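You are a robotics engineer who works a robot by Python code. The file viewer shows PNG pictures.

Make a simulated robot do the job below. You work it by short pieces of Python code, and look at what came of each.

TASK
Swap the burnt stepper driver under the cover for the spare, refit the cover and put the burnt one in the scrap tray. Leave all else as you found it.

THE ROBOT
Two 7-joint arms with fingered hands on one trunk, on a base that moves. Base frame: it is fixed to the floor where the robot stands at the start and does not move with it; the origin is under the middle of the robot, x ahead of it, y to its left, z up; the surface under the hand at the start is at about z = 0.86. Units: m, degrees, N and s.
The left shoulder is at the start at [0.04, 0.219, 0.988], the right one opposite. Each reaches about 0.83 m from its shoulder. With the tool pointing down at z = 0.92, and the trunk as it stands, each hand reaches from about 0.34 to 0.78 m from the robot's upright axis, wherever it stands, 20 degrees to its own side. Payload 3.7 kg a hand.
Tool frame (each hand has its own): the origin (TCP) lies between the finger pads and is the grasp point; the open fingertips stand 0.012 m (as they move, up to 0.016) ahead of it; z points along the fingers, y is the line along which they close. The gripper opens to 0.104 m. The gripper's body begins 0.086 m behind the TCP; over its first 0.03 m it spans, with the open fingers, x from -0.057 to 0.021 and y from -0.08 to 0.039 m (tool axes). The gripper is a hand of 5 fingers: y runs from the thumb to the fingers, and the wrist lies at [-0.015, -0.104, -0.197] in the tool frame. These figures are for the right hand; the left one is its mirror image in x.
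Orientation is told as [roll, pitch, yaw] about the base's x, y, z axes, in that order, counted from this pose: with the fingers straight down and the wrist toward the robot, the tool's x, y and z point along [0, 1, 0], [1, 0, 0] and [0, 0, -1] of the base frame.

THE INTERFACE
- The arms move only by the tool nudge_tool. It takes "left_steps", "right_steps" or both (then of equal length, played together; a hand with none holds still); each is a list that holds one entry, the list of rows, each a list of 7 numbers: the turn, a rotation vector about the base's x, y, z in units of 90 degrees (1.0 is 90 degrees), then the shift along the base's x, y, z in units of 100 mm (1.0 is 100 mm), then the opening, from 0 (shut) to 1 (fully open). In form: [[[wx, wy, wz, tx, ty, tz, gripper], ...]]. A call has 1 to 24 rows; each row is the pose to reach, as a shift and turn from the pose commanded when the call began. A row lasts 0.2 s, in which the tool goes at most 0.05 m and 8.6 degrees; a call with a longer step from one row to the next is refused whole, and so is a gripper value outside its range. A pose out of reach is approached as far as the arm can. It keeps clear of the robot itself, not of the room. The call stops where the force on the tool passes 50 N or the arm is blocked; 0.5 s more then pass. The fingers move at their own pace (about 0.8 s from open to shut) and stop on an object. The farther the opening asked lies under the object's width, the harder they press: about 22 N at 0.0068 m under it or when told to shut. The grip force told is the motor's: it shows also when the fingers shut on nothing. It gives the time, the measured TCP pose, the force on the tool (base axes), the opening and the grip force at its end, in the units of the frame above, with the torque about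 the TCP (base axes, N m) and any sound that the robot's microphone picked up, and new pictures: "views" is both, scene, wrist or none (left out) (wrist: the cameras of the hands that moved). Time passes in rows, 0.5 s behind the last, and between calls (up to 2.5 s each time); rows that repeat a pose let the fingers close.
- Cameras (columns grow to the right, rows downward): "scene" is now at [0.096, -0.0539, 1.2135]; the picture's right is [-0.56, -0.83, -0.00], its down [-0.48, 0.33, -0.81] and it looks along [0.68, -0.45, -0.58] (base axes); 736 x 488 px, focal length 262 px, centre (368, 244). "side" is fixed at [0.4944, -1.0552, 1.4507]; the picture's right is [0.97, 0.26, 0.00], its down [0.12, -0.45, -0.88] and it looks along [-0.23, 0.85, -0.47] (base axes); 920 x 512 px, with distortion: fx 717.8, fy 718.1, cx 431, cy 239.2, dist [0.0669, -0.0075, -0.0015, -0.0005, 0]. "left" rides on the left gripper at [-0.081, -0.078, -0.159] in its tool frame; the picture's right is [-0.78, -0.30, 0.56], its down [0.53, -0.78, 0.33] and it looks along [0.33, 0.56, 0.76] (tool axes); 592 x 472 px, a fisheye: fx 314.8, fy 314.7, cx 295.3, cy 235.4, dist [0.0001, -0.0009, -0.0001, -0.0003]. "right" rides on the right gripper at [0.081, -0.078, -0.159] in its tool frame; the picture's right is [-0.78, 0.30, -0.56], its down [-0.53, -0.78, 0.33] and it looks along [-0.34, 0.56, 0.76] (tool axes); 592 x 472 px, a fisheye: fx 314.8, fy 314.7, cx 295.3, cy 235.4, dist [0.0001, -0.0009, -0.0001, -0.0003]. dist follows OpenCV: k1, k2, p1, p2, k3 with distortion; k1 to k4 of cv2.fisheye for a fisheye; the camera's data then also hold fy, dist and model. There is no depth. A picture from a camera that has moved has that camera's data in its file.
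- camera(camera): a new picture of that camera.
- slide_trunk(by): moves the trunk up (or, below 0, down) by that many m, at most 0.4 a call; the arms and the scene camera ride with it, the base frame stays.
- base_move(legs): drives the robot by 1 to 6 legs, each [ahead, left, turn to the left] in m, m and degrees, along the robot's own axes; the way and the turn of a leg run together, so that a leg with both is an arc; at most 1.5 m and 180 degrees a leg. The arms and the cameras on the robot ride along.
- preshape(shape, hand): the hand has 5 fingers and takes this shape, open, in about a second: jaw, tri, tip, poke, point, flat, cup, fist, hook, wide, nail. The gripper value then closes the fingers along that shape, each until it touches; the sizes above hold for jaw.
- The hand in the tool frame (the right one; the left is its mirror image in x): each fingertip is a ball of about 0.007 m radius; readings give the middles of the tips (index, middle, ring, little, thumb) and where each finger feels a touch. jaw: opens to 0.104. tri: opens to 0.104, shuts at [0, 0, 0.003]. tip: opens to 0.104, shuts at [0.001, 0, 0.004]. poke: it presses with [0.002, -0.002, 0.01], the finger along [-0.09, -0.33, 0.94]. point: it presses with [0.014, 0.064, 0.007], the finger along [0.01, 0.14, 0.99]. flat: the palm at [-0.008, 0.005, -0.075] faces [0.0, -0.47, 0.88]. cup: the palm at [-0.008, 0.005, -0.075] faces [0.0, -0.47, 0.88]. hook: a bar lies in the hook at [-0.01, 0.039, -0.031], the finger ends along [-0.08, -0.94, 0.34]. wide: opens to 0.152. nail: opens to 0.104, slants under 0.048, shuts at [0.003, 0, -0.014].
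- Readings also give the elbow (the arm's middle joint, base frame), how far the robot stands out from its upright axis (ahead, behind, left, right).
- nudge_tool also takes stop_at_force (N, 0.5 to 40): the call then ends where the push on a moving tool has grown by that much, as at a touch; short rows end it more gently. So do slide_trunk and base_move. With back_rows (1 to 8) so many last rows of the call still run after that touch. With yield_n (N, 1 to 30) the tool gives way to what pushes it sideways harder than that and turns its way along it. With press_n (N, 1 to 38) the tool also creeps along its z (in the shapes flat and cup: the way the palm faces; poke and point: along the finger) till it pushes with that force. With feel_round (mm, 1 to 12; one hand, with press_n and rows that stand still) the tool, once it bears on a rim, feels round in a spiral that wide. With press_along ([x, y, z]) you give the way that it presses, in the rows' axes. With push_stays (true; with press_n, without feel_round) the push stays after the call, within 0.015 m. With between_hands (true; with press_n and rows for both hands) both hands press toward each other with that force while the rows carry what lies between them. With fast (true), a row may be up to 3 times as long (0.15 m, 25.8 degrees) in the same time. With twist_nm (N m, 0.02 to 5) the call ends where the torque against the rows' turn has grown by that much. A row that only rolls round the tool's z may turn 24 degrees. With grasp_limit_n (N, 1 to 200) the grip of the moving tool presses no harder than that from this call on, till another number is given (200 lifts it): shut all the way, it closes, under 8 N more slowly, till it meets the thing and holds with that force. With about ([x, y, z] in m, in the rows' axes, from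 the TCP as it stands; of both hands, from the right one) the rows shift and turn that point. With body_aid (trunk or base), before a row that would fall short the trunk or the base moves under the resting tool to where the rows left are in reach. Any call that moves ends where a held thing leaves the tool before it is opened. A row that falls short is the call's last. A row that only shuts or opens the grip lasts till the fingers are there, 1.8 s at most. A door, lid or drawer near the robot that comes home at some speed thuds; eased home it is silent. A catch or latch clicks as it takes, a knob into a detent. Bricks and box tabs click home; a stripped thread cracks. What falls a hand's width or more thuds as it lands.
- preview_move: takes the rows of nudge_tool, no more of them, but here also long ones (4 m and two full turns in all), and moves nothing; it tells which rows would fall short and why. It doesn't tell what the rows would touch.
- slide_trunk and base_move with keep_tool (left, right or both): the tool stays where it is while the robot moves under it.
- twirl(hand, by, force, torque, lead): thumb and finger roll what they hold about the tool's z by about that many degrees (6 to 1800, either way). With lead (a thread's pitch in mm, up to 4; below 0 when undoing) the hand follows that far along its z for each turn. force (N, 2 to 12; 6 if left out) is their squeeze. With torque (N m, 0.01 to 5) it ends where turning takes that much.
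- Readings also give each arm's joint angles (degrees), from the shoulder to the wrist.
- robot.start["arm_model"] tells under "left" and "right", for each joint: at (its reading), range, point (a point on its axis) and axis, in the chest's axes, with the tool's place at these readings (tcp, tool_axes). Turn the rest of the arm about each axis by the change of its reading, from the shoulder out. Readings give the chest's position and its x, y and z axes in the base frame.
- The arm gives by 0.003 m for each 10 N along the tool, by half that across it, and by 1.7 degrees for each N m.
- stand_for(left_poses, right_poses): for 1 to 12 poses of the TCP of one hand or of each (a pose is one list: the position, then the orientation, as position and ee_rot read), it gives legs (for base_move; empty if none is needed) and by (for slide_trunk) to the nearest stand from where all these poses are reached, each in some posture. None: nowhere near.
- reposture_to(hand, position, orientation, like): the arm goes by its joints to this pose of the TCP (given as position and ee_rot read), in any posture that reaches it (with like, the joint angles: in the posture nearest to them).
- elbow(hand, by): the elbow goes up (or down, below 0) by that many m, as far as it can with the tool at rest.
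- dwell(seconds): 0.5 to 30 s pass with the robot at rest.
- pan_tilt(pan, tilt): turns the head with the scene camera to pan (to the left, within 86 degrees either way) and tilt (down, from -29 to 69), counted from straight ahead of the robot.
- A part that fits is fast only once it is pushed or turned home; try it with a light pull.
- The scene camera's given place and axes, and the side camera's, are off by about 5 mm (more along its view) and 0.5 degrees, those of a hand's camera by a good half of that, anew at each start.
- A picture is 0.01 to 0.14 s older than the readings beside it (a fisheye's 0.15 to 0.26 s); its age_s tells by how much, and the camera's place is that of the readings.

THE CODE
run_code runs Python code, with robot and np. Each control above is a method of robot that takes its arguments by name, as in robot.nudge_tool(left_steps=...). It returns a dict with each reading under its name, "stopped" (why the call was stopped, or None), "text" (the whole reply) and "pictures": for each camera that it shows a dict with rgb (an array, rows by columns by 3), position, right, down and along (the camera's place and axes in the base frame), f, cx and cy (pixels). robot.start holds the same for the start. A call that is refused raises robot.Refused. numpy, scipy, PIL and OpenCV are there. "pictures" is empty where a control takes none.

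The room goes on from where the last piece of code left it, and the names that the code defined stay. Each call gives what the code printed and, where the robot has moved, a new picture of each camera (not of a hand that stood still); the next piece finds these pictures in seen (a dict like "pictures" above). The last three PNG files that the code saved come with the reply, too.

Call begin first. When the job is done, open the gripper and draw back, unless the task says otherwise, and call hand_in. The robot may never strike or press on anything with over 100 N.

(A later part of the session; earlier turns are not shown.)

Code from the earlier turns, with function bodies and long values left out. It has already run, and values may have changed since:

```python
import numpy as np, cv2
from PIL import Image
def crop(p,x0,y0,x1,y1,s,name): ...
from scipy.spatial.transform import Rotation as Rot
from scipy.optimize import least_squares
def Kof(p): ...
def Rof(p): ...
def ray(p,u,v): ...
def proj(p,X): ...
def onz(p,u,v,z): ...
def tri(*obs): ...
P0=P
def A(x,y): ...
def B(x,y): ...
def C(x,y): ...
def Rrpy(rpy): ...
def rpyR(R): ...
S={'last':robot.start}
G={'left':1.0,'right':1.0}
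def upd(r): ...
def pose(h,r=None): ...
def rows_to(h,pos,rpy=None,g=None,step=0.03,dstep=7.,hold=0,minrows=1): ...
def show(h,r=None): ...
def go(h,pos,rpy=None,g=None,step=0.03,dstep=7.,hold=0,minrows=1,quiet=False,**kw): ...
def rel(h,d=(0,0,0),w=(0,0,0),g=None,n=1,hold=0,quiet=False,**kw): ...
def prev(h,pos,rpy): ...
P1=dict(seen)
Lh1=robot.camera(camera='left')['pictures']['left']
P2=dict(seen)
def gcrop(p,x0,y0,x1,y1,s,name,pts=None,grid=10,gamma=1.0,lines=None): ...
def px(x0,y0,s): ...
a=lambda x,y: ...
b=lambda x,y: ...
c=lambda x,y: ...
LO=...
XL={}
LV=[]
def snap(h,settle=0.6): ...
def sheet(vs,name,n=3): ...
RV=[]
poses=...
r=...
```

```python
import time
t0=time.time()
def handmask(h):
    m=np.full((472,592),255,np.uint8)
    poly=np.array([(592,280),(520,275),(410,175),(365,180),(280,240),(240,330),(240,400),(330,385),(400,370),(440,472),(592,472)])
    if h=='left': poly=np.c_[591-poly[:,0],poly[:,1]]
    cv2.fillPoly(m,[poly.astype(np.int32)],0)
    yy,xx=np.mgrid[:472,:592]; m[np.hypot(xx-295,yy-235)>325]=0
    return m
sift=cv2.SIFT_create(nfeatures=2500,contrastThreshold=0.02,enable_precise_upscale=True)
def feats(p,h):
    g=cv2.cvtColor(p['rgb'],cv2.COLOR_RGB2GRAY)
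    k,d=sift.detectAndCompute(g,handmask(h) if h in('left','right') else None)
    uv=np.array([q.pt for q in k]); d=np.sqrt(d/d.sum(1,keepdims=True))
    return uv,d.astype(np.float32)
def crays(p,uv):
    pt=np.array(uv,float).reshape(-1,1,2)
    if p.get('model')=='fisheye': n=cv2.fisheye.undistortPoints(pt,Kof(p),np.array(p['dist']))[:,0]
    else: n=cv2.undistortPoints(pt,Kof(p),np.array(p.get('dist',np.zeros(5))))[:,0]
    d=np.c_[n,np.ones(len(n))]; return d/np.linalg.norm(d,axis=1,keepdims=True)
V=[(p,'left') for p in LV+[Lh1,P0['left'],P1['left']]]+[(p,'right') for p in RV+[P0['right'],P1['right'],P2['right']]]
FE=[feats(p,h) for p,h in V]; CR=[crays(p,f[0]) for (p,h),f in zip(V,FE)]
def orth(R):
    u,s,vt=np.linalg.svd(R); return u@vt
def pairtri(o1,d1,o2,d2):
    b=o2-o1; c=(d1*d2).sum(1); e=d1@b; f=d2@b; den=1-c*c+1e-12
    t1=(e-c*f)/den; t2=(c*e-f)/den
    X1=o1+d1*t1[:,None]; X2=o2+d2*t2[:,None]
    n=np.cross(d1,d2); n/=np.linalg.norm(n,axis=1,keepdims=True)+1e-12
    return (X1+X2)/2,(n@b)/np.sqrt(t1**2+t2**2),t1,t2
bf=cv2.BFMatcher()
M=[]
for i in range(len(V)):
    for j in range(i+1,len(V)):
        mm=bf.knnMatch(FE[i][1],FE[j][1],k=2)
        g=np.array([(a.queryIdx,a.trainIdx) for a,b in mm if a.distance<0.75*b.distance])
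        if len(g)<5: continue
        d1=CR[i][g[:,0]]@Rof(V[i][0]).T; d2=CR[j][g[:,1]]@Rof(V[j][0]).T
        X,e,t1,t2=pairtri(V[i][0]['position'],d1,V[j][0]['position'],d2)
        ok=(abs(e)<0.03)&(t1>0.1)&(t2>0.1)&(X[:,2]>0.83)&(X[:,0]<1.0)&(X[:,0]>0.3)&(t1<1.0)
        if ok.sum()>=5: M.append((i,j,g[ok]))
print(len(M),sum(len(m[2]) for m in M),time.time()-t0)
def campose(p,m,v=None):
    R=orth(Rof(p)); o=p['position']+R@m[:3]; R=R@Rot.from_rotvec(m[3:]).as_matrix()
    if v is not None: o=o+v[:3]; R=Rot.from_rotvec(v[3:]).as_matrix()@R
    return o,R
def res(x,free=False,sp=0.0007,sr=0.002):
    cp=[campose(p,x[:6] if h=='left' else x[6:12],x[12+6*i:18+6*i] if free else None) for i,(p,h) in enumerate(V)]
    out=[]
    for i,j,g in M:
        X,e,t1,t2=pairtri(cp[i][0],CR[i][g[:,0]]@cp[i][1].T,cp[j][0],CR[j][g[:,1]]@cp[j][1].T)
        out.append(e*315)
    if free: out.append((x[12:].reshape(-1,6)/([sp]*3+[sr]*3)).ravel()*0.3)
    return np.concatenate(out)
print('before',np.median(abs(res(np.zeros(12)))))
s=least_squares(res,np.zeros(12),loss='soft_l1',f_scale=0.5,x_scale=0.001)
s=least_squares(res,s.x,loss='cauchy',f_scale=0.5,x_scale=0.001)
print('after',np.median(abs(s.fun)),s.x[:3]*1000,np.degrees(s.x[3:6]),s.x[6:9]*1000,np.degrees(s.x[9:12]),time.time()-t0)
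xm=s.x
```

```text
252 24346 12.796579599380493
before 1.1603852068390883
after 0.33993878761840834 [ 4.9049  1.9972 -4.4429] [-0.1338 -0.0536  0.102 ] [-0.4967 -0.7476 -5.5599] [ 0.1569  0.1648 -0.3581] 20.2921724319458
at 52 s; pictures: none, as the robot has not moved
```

```python
from scipy.sparse import lil_matrix
n=len(res(np.r_[xm,np.zeros(6*len(V))],True))
Js=lil_matrix((n,12+6*len(V)),dtype=np.int8); k=0
for i,j,g in M:
    Js[k:k+len(g),:12]=1; Js[k:k+len(g),12+6*i:18+6*i]=1; Js[k:k+len(g),12+6*j:18+6*j]=1; k+=len(g)
for q in range(6*len(V)): Js[k+q,12+q]=1
t0=time.time()
s2=least_squares(lambda x:res(x,True,0.0007/3,0.002/3),np.r_[xm,np.zeros(6*len(V))],loss='cauchy',f_scale=0.5,x_scale=0.001,max_nfev=12)
print('after',np.median(abs(s2.fun)),s2.x[:3]*1000,np.degrees(s2.x[3:6]),s2.x[6:9]*1000,np.degrees(s2.x[9:12]),time.time()-t0)
vv=s2.x[12:].reshape(-1,6); print(np.c_[vv[:,:3]*1000,np.degrees(vv[:,3:])].round(2))
```

```text
after 0.1455540184134921 [ 5.4499  2.2856 -2.9208] [-0.111  -0.0271  0.1863] [-0.5349 -1.1046 -4.418 ] [ 0.0425  0.1042 -0.3464] 77.8599841594696
[[-0.06 -0.97  0.57 -0.01  0.01  0.06]
 [-1.24  0.25 -0.06 -0.03 -0.07 -0.04]
 [ 0.99  0.12  0.01  0.01 -0.01 -0.02]
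 [ 2.04 -0.15 -1.02  0.02  0.05  0.01]
 [-0.21 -0.18  0.09 -0.01 -0.02 -0.06]
 [-1.46  0.1  -0.24 -0.09  0.01 -0.  ]
 [-0.98 -0.33 -0.03 -0.04  0.03  0.09]
 [ 0.73  0.    0.08  0.08 -0.02  0.01]
 [ 1.09 -1.79 -0.    0.17 -0.03 -0.06]
 [ 0.15  0.47 -0.11 -0.03  0.01 -0.  ]
 [ 0.11 -0.05  0.06  0.02 -0.01  0.  ]
 [ 0.01 -0.27 -0.02 -0.03  0.01 -0.  ]
 [-0.37  0.   -0.52  0.05 -0.05 -0.1 ]
 [-0.12  0.04 -0.01  0.01 -0.09 -0.02]
 [ 0.16 -0.04 -1.31  0.09 -0.17 -0.09]
 [-1.16  0.3   0.09 -0.04  0.03  0.  ]
 [-0.18  0.33  0.04 -0.01 -0.01  0.01]
 [ 0.11 -0.03  0.69 -0.02  0.06  0.01]
 [-0.36  1.58 -0.61  0.09  0.02  0.  ]
 [ 0.07  2.26  0.84 -0.01  0.01  0.  ]
 [ 0.41 -1.06  0.26  0.07 -0.06  0.09]
 [ 0.82 -0.03 -0.4  -0.02 -0.02  0.  ]
 [-0.05 -0.01  0.21  0.06  0.03  0.03]]
at 52 s; pictures: none, as the robot has not moved
```

```python
MC={'left':s2.x[:6].copy(),'right':s2.x[6:12].copy()}
def fix(p,h,v=None):
    q=dict(p); o,R=campose(p,MC[h],v); q['position']=o; q['right'],q['down'],q['along']=R.T; q['raw']=p; q['hand']=h; return q
VF=[fix(p,h,vv[i]) for i,(p,h) in enumerate(V)]
pa=fix(P2['left'],'left'); pb=VF[8]; pc=VF[9]
mp={id(P2['left']):pa,id(Lh1):pb,id(P0['left']):pc}
for k,v in LO.items():
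    XL[k],e=tri(*[(mp[id(o[0])],o[1],o[2]) for o in v]); print(k,XL[k],e)
cc=np.mean([XL[k] for k in ['cvNL','cvNR','cvFL','cvFR']],0); hc=np.mean([XL[k] for k in ['hNL','hNR','hFL','hFR']],0)
print(cc,hc)
# camera in the tool frame (mean over views)
CT={}
for h,vs in (('left',LV),('right',RV)):
    fs=[fix(p,h) for p in vs]
    CT[h]=(np.mean([p['Rt'].T@(p['position']-p['tcp']) for p in fs],0),orth(np.mean([p['Rt'].T@Rof(p) for p in fs],0)))
    print(h,CT[h])
def toolcam(p,h):
    q=dict(p); q['position']=CT[h][0]; q['right'],q['down'],q['along']=CT[h][1].T; return q
i1=gcrop(toolcam(LV[7],'left'),230,190,360,380,5,None,pts=LV[7]['tips'][[0,1,4]],gamma=0.6)
i2=gcrop(toolcam(RV[5],'right'),230,190,360,380,5,None,pts=RV[5]['tips'][[0,1,4]],gamma=0.6)
def hcat(ims,name):
    im=Image.new('RGB',(sum(i.width for i in ims),max(i.height for i in ims))); x=0
    for i in ims: im.paste(i,(x,0)); x+=i.width
    im.save(name)
hcat([i1,i2],'a.png')
gcrop(VF[12],10,140,280,400,5,'b.png',pts=list(XL.values()),grid=20)
```

```text
sNL [ 0.4423 -0.1339  0.8961] [0.2, 0.2, 0.2]
sNR [ 0.39   -0.3164  0.8986] [0.1, 0.1]
sFL [ 0.5384 -0.1612  0.8962] [0.2, 0.3, 0.2]
sFR [ 0.4866 -0.344   0.8952] [0.2, 0.2]
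c1 [ 0.523  -0.1871  0.9075] [0.1, 0.1, 0.1]
c2 [ 0.5111 -0.2292  0.9071] [0.1, 0.1, 0.1]
c3 [ 0.499  -0.2716  0.9075] [0.2, 0.3, 0.0]
c4 [ 0.4868 -0.3139  0.9077] [0.1, 0.2, 0.1]
cvNL [ 0.4624 -0.1421  0.9353] [0.4, 0.2, 0.6]
cvNR [ 0.4124 -0.3217  0.9308] [0.3, 0.3]
cvFL [ 0.5171 -0.1565  0.9336] [0.1, 0.1]
cvFR [ 0.4658 -0.3366  0.9335] [0.4, 0.3, 0.2]
hNR [ 0.4531 -0.2579  0.9534] [0.6, 0.2, 0.5]
hFR [ 0.4639 -0.2609  0.9541] [0.2, 0.3, 0.2]
hNL [ 0.4644 -0.2167  0.9519] [0.4, 0.3, 0.2]
hFL [ 0.476  -0.2205  0.9514] [0.1, 0.1]
[ 0.4644 -0.2392  0.9333] [ 0.4643 -0.239   0.9527]
left (array([-0.0849, -0.0826, -0.158 ]), array([[-0.7738,  0.5375,  0.335 ],
       [-0.2985, -0.776 ,  0.5555],
       [ 0.5586,  0.3299,  0.761 ]]))
right (array([ 0.0824, -0.08  , -0.1622]), array([[-0.7727, -0.5396, -0.3342],
       [ 0.2996, -0.7743,  0.5574],
       [-0.5596,  0.3305,  0.76  ]]))
at 52 s; pictures: a.png, b.png
```

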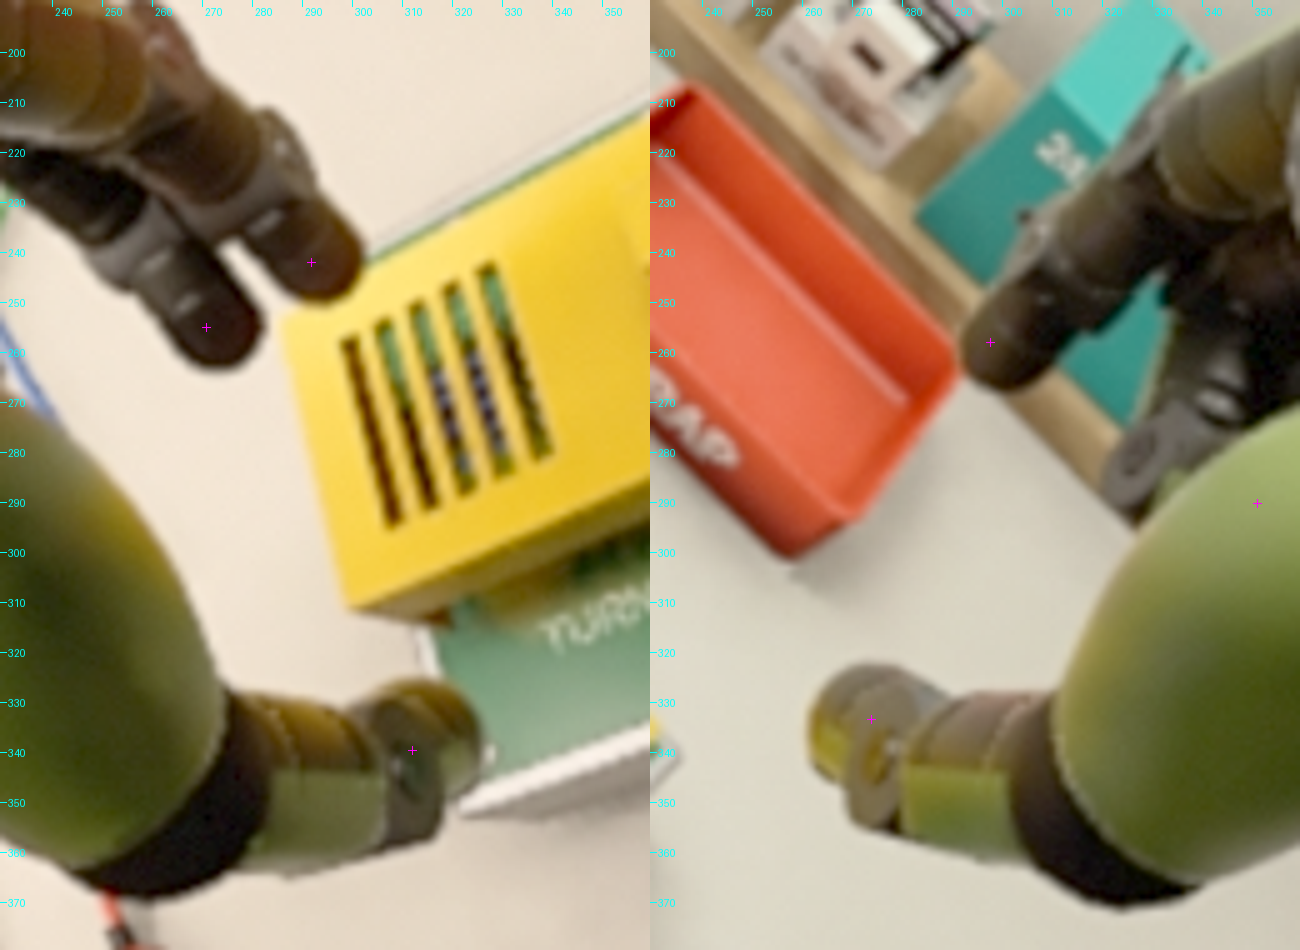

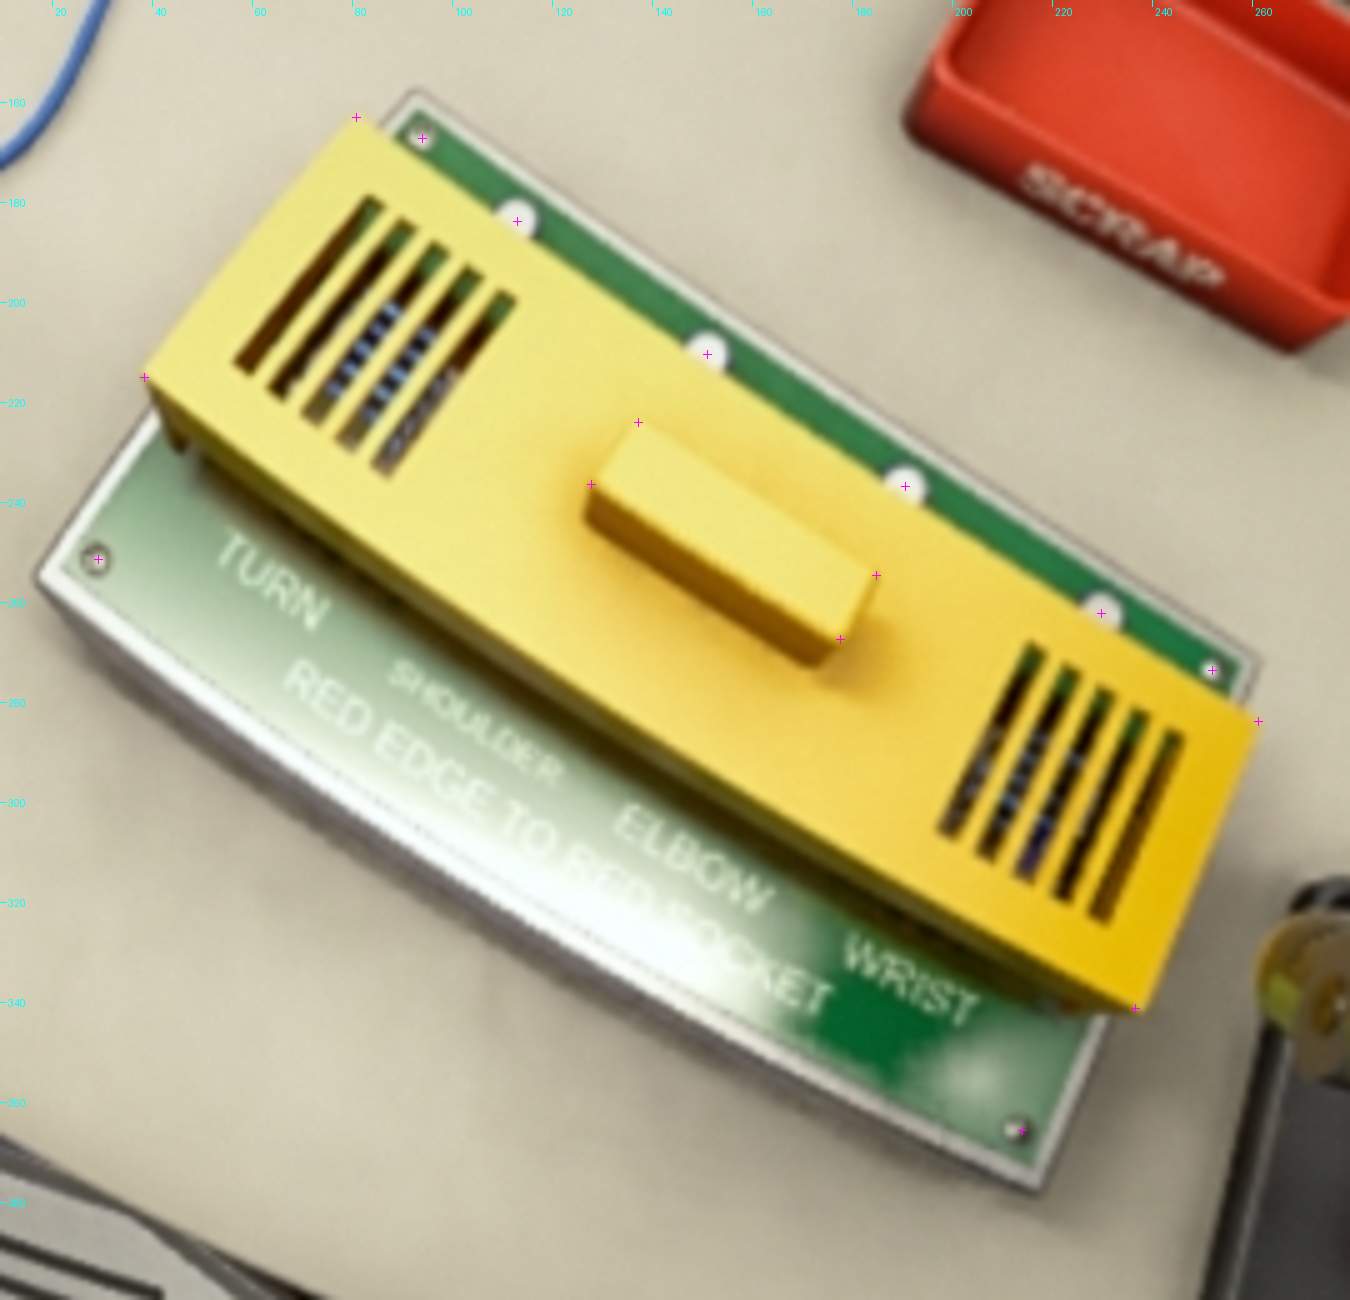

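```python
hcat([gcrop(LV[2],310,250,450,330,6,None,gamma=0.6),gcrop(RV[4],195,250,330,330,6,None,gamma=0.6)],'a.png')
hcat([gcrop(P0['side'],480,310,600,410,7,None,gamma=0.6),gcrop(RV[0],90,160,200,270,7,None,gamma=0.6)],'b.png')
gcrop(RV[5],20,170,250,430,5,'c.png',gamma=0.6,grid=20)
```

```text
at 52 s; pictures: a.png, b.png, c.png
```

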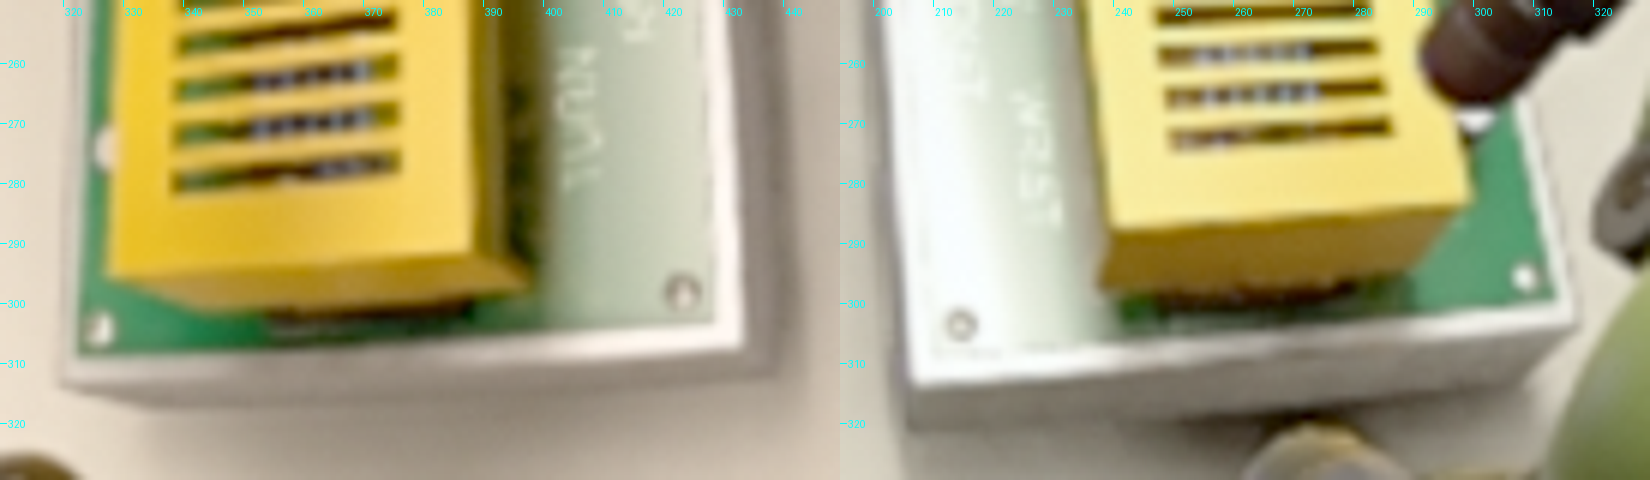

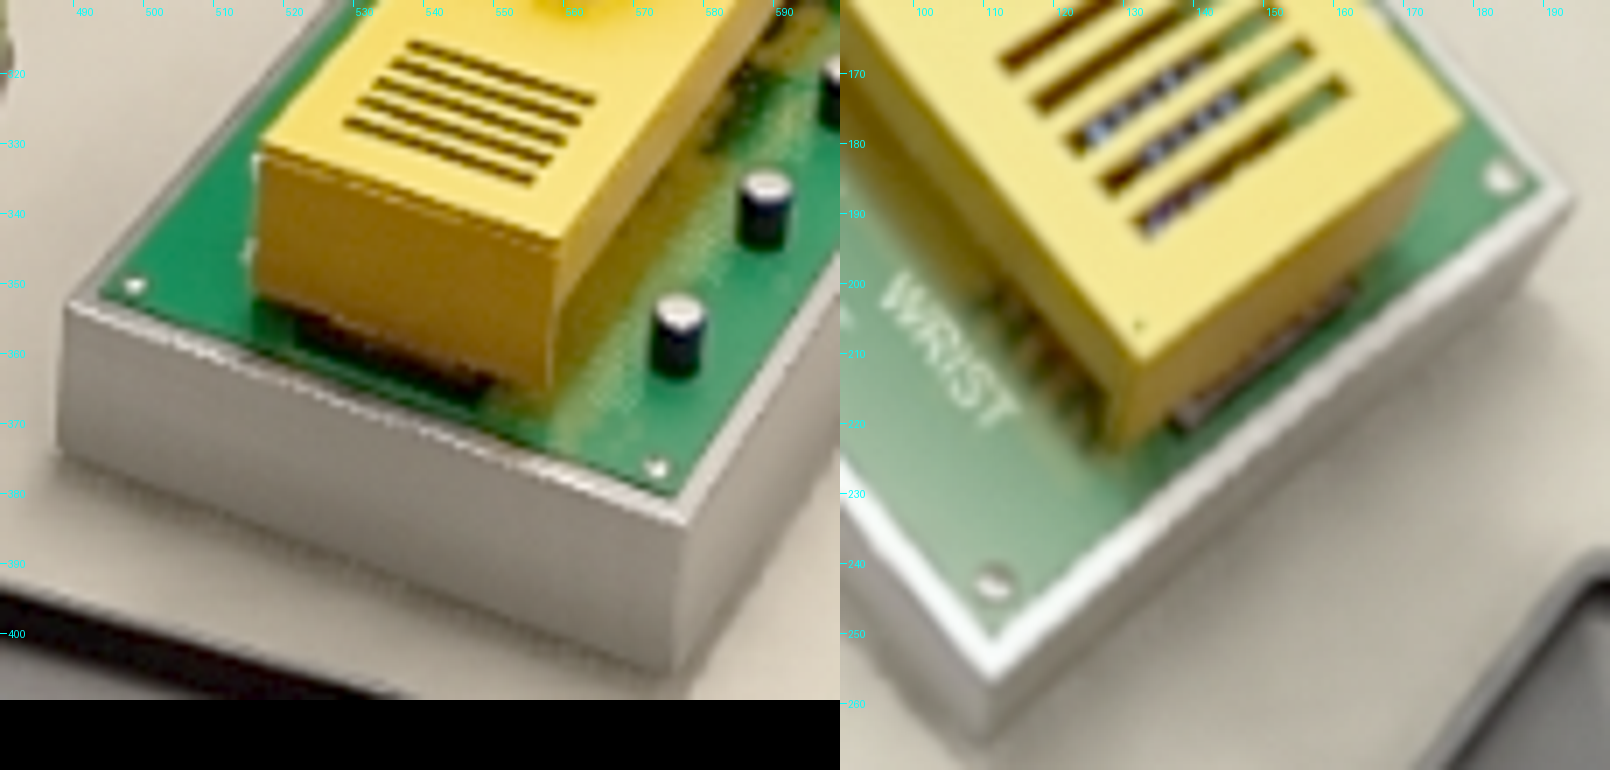

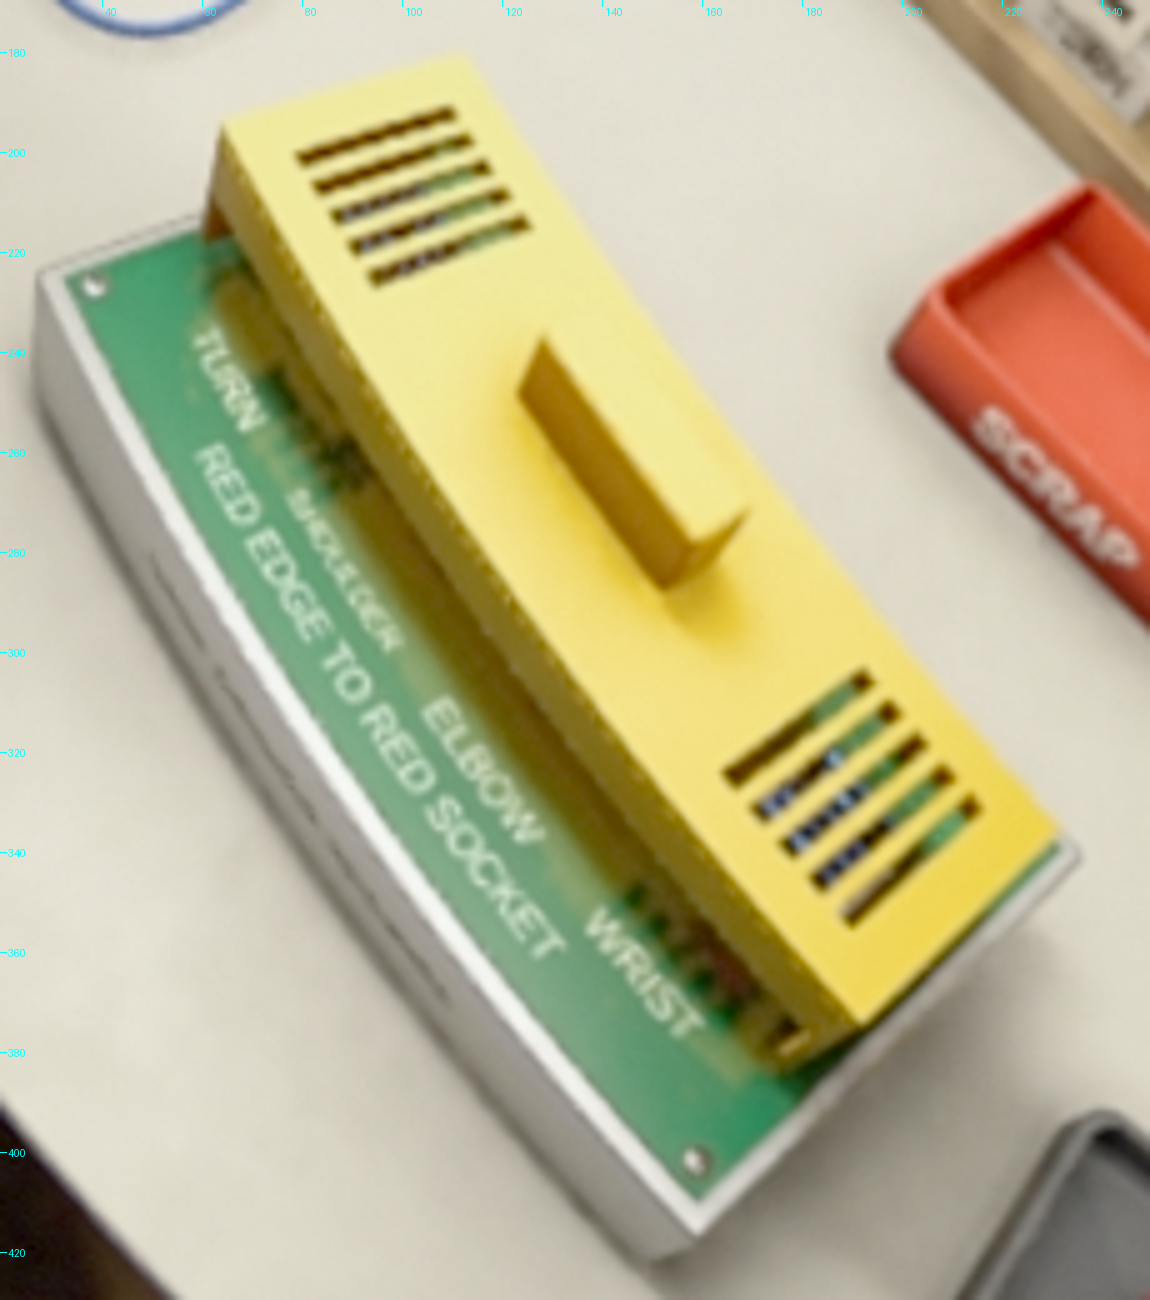

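```python
CMD={h:list(pose(h)) for h in('left','right')}
def mv(h,pos=None,rpy=None,g=None,step=0.03,dstep=7.,hold=0,minrows=1,quiet=False,**kw):
    """absolute move, counted from my own record of the commanded pose"""
    p,R=CMD[h]; pos=p.copy() if pos is None else np.array(pos,float)
    Rt=R if rpy is None else (np.array(rpy) if np.ndim(rpy)==2 else Rrpy(rpy))
    if g is not None: G[h]=g
    while True:
        p,R=CMD[h]
        w=Rot.from_matrix(Rt@R.T).as_rotvec(degrees=True); d=pos-p
        n=int(max(minrows,np.ceil(np.linalg.norm(d)/step-1e-6),np.ceil(np.linalg.norm(w)/dstep-1e-6)))
        fr=[i/n for i in range(1,n+1)]+[1.]*hold; more=n>24; fr=fr[:24]
        rows=[[float(x) for x in [*(w*f/90),*(d*f*10),G[h]]] for f in fr]
        r=upd(robot.nudge_tool(**{h+'_steps':[rows]},**kw))
        CMD[h]=[p+d*fr[-1],Rot.from_rotvec(w*fr[-1],degrees=True).as_matrix()@R]
        pm,Rm=pose(h)
        if r['stopped'] or 'press_n' in kw or 'yield_n' in kw or np.linalg.norm(pm-CMD[h][0])>0.008:
            CMD[h]=[pm,Rm]; print('(pose record reset)'); break
        if not more: break
    if not quiet:
        show(h,r); print('   err mm',((pose(h)[0]-CMD[h][0])*1000).round(1),'meanF',r.get(h+'_mean force'),[ (k,v) for k,v in r.items() if 'sound' in k or ('touch' in k and k.startswith(h))])
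    return r
def dz(h,d,**kw): return mv(h,CMD[h][0]+[0,0,d],**kw)
YB=-15.85
mv('right',[0.38,-0.56,1.03],[0,0,0])
mv('left',[0.4643,-0.239,1.02],[0,0,YB],g=0.35)
r=mv('left',[0.4643,-0.239,0.975],hold=3)
p=fix(snap('left'),'left'); show('left')
gcrop(p,220,190,420,390,6,'a.png',pts=list(XL.values()),grid=20)
```

```text
right pos [0.3821, -0.5617, 1.0318] rot [0.3, -0.1, -0.2] F [-0.1, 0.0, -0.2] T [0.01, -0.04, -0.01] open 0.0415 gf 0.0 stop None
   err mm [ 2.1 -1.7  1.8] meanF None []
left pos [0.4636, -0.2374, 1.0194] rot [-0.3, 0.1, -16.0] F [-0.4, -0.7, 0.3] T [-0.03, 0.01, 0.01] open 0.0371 gf 0.0 stop None
   err mm [-0.7  1.6 -0.6] meanF None []
left pos [0.4638, -0.2409, 0.9752] rot [0.2, -0.1, -16.1] F [1.2, -0.3, -0.3] T [0.01, 0.03, -0.06] open 0.0371 gf 0.0 stop None
   err mm [-0.5 -1.9  0.2] meanF [0.09, -0.1, 0.15] []
left pos [0.4637, -0.241, 0.975] rot [0.2, -0.1, -16.1] F [-0.3, 0.6, 1.1] T [-0.01, 0.0, 0.0] open 0.0371 gf 0.1 stop None
at 58 s; pictures: scene, right, left, side, a.png
```

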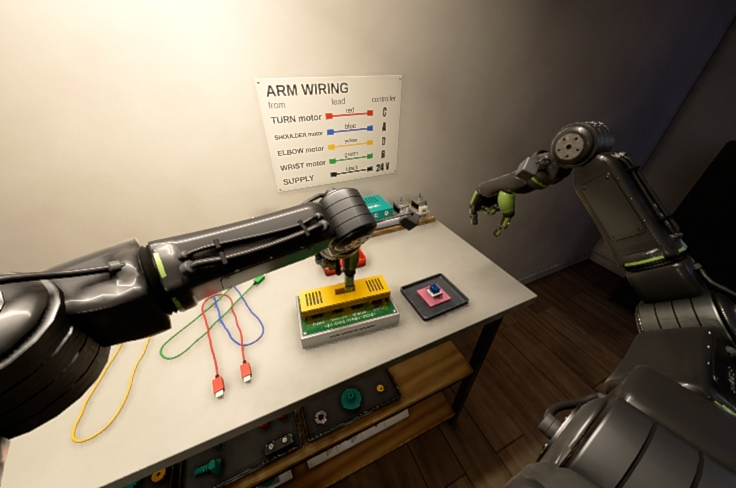

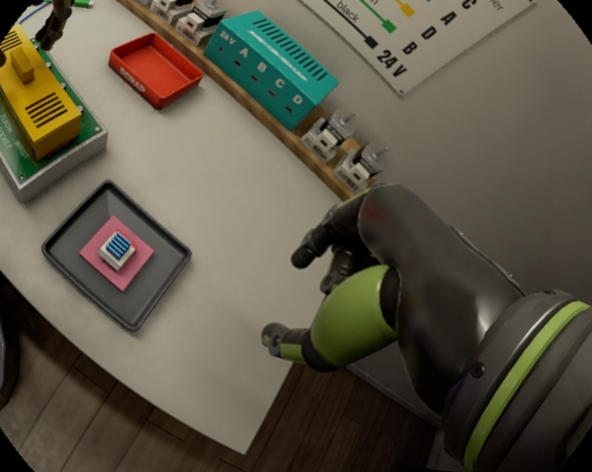

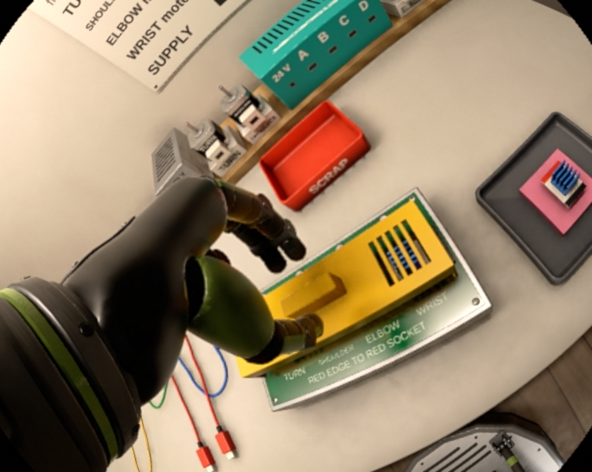

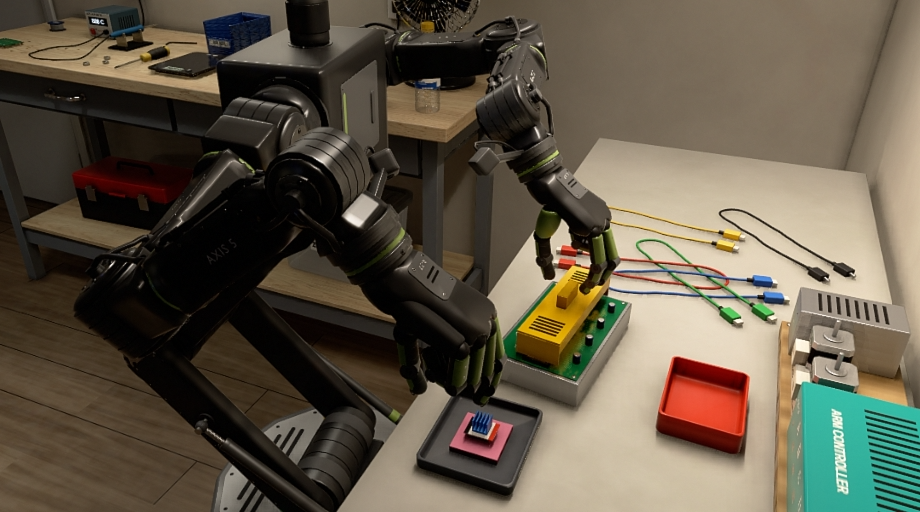

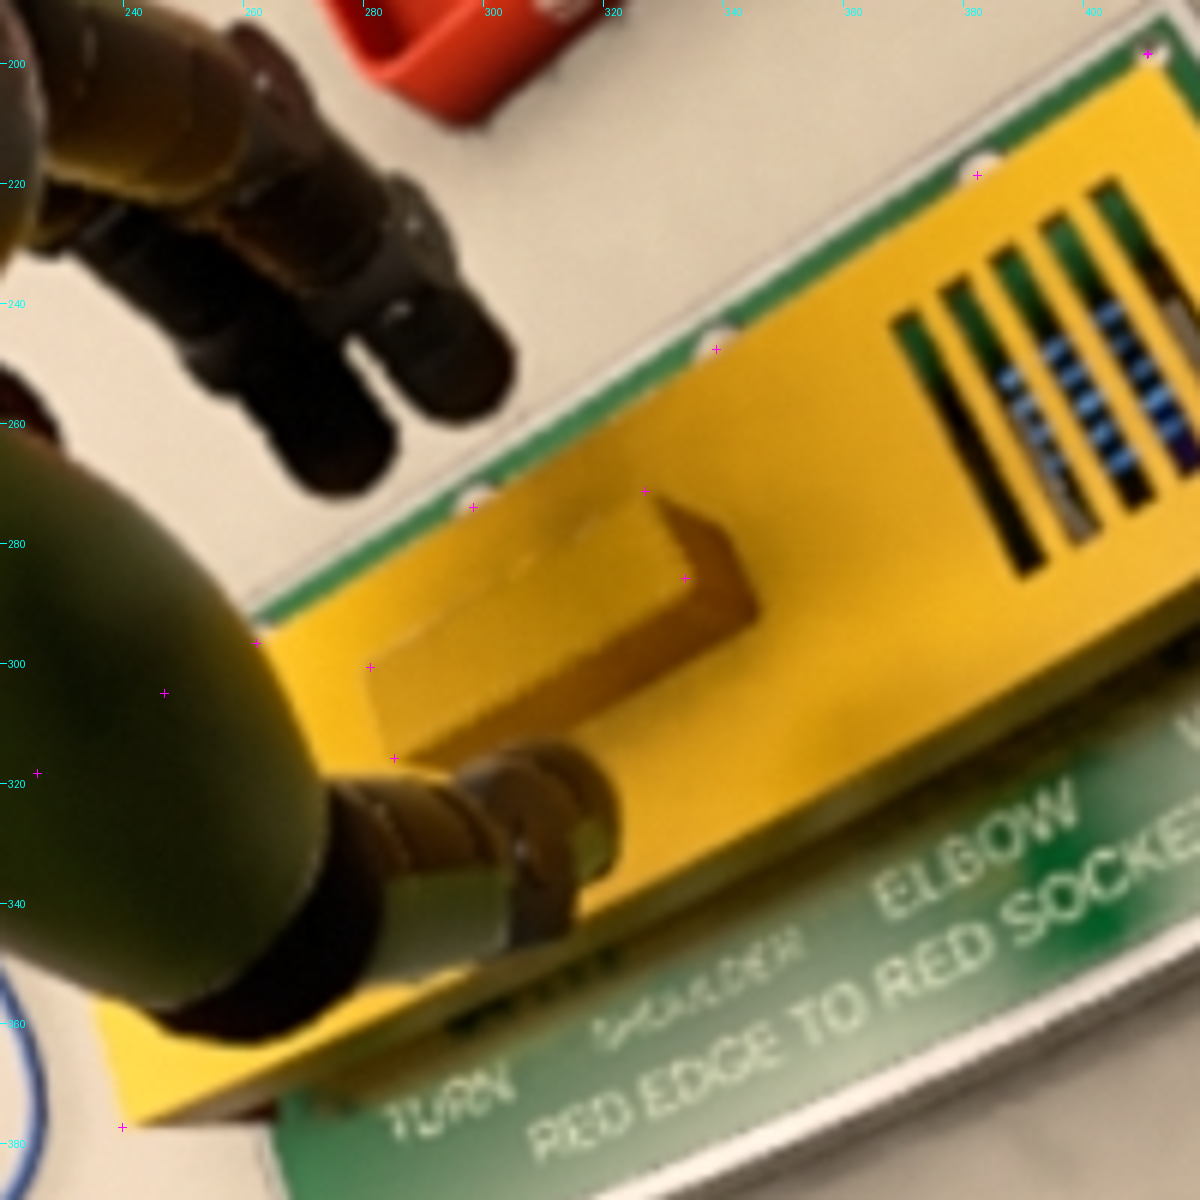

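```python
r=mv('left',[0.4643,-0.239,0.947],step=0.007,stop_at_force=5,hold=2)
if not r['stopped']:
    r=mv('left',g=0.2,hold=2)
    r=mv('left',g=0.0,hold=5)
    print(r['text'])
    GRIP_COVER=[CMD['left'][0].copy(),CMD['left'][1].copy()]
    pG=fix(snap('left'),'left')
    gcrop(pG,220,190,420,390,6,'a.png',pts=list(XL.values()),grid=20,gamma=0.7)
```

```text
(pose record reset)
left pos [0.463, -0.2403, 0.9482] rot [0.2, -0.1, -16.1] F [-0.4, -0.4, 0.6] T [0.03, 0.0, -0.01] open 0.0372 gf 0.0 stop stopped in row 6 (left hand): the force on the tool changed by as much as was asked; the commanded pose now lies on the row's line, as far along as the tool got
   err mm [0. 0. 0.] meanF [0.48, -0.86, 3.99] [('left_touch', [None, [0.0122, 0.0233, 0.0124], None, None, [-0.0004, -0.029, 0.0124]])]
at 60 s; pictures: scene, left, side
```

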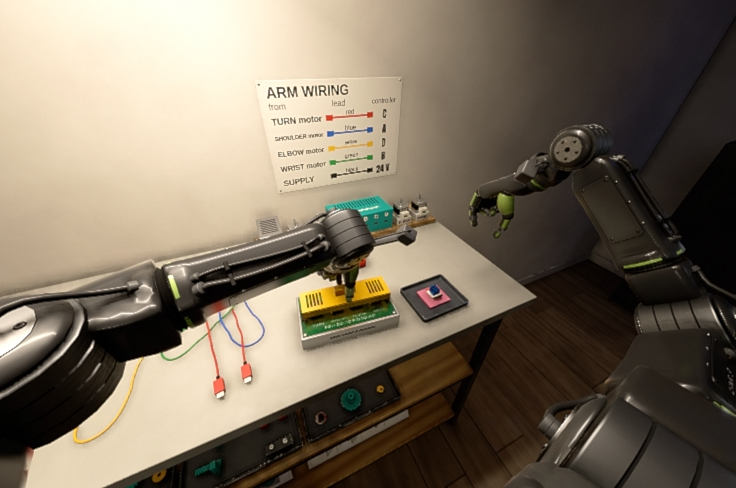

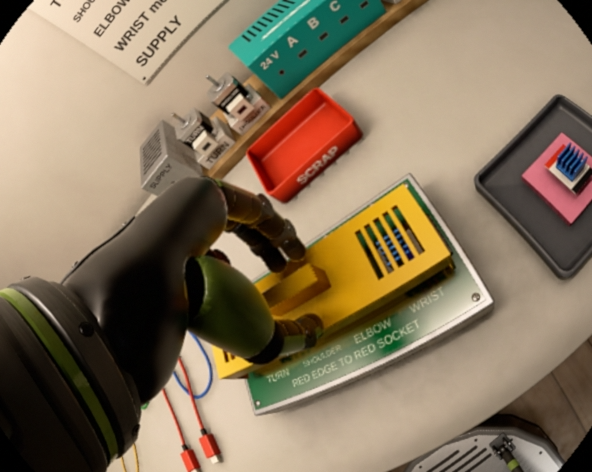

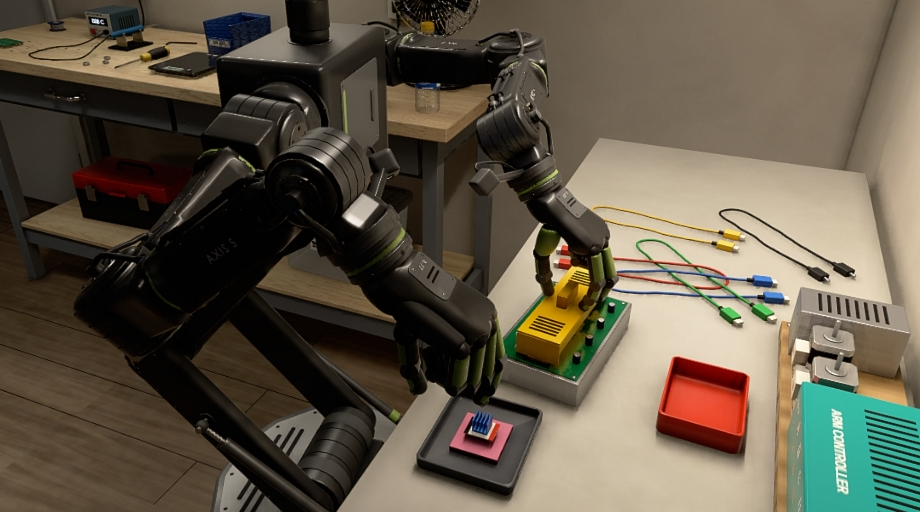

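```python
r=mv('left',CMD['left'][0]+[0.0008,0.0006,0.002],hold=1)
r=mv('left',g=0.2,hold=2)
r=mv('left',g=0.0,hold=5)
print(r['text'])
GRIP_COVER=[CMD['left'][0].copy(),CMD['left'][1].copy()]
pG=fix(snap('left'),'left')
gcrop(pG,220,190,420,390,6,'a.png',pts=list(XL.values()),grid=20,gamma=0.7)
```

```text
left pos [0.4654, -0.2382, 0.9504] rot [0.2, -0.1, -16.1] F [0.0, -0.8, -0.4] T [0.03, 0.01, 0.0] open 0.0358 gf 0.0 stop None
   err mm [1.6 1.5 0.2] meanF None []
left pos [0.4653, -0.2383, 0.9504] rot [0.2, -0.1, -16.1] F [0.2, -0.3, 0.4] T [-0.01, -0.03, -0.01] open 0.021 gf 0.1 stop None
   err mm [1.5 1.4 0.2] meanF [-0.46, 0.06, 0.01] []
left pos [0.4651, -0.2381, 0.9499] rot [0.2, -0.1, -16.1] F [-0.9, 0.6, -0.7] T [0.01, -0.06, -0.01] open 0.0066 gf 21.7 stop None
   err mm [ 1.3  1.6 -0.3] meanF [-0.5, 0.17, 0.14] [('left_touch', [[-0.0095, 0.0056, 0.0038], [0.0089, 0.0053, 0.0044], None, None, [-0.0009, -0.008, 0.0033]])]
clock: 65.3
left_position: [0.4651, -0.2381, 0.9499]
left_ee_rot: [0.2, -0.1, -16.1]
left_contact_force: [-0.9, 0.6, -0.7]
left_mean force: [-0.5, 0.17, 0.14]
left_torque: [0.01, -0.06, -0.01]
left_opening: 0.0066
left_gripper_force: 21.7
left_shape: tri
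left_fingertips: [[-0.0091, 0.0105, 0.0051], [0.0091, 0.0103, 0.0047], [0.0256, -0.0062, -0.0642], [0.0367, -0.0059, -0.07], [-0.0003, -0.0134, 0.0033]]
left_touch: [[-0.0095, 0.0056, 0.0038], [0.0089, 0.0053, 0.0044], -, -, [-0.0009, -0.008, 0.0033]]
left_joint angles: [97.4, -18.6, -92.8, 68.8, 62.5, -76.8, 76.0]
left_elbow: [0.3352, 0.0998, 1.1559]
right_position: [0.383, -0.5616, 1.0322]
right_ee_rot: [0.2, 0.2, -0.2]
right_contact_force: [-0.2, 0.0, -0.8]
right_mean force: [0.02, -0.05, 0.17]
right_torque: [0.01, 0.04, -0.01]
right_opening: 0.0415
right_gripper_force: 0.0
right_shape: tip
right_fingertips: [[0.0013, 0.0278, 0.0047], [-0.009, -0.004, -0.047], [-0.0252, -0.0079, -0.0551], [-0.0365, -0.0096, -0.0626], [-0.0001, -0.0279, 0.0027]]
right_joint angles: [-4.9, 75.5, 43.7, 95.4, 79.2, -91.9, -4.5]
right_elbow: [0.0497, -0.5293, 1.053]
left joints allow a turn about the tool's z of: [90.0, -10.0]
trunk travel left (down, up): [-0.357, 0.114]
robot x, y, heading: [-0.0008, 0.0013, 0.0]
stands out: [0.518, 0.37, 0.284, 0.625]
chest position: [0.0014, -0.0038, 1.1198]
chest axes: [[1.0, 0.0, -0.0011], [0.0, 1.0, 0.0034], [0.0011, -0.0034, 1.0]]
head pan, tilt: [-34.0, 35.4]
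at 66 s; pictures: scene, left, side, a.png
```

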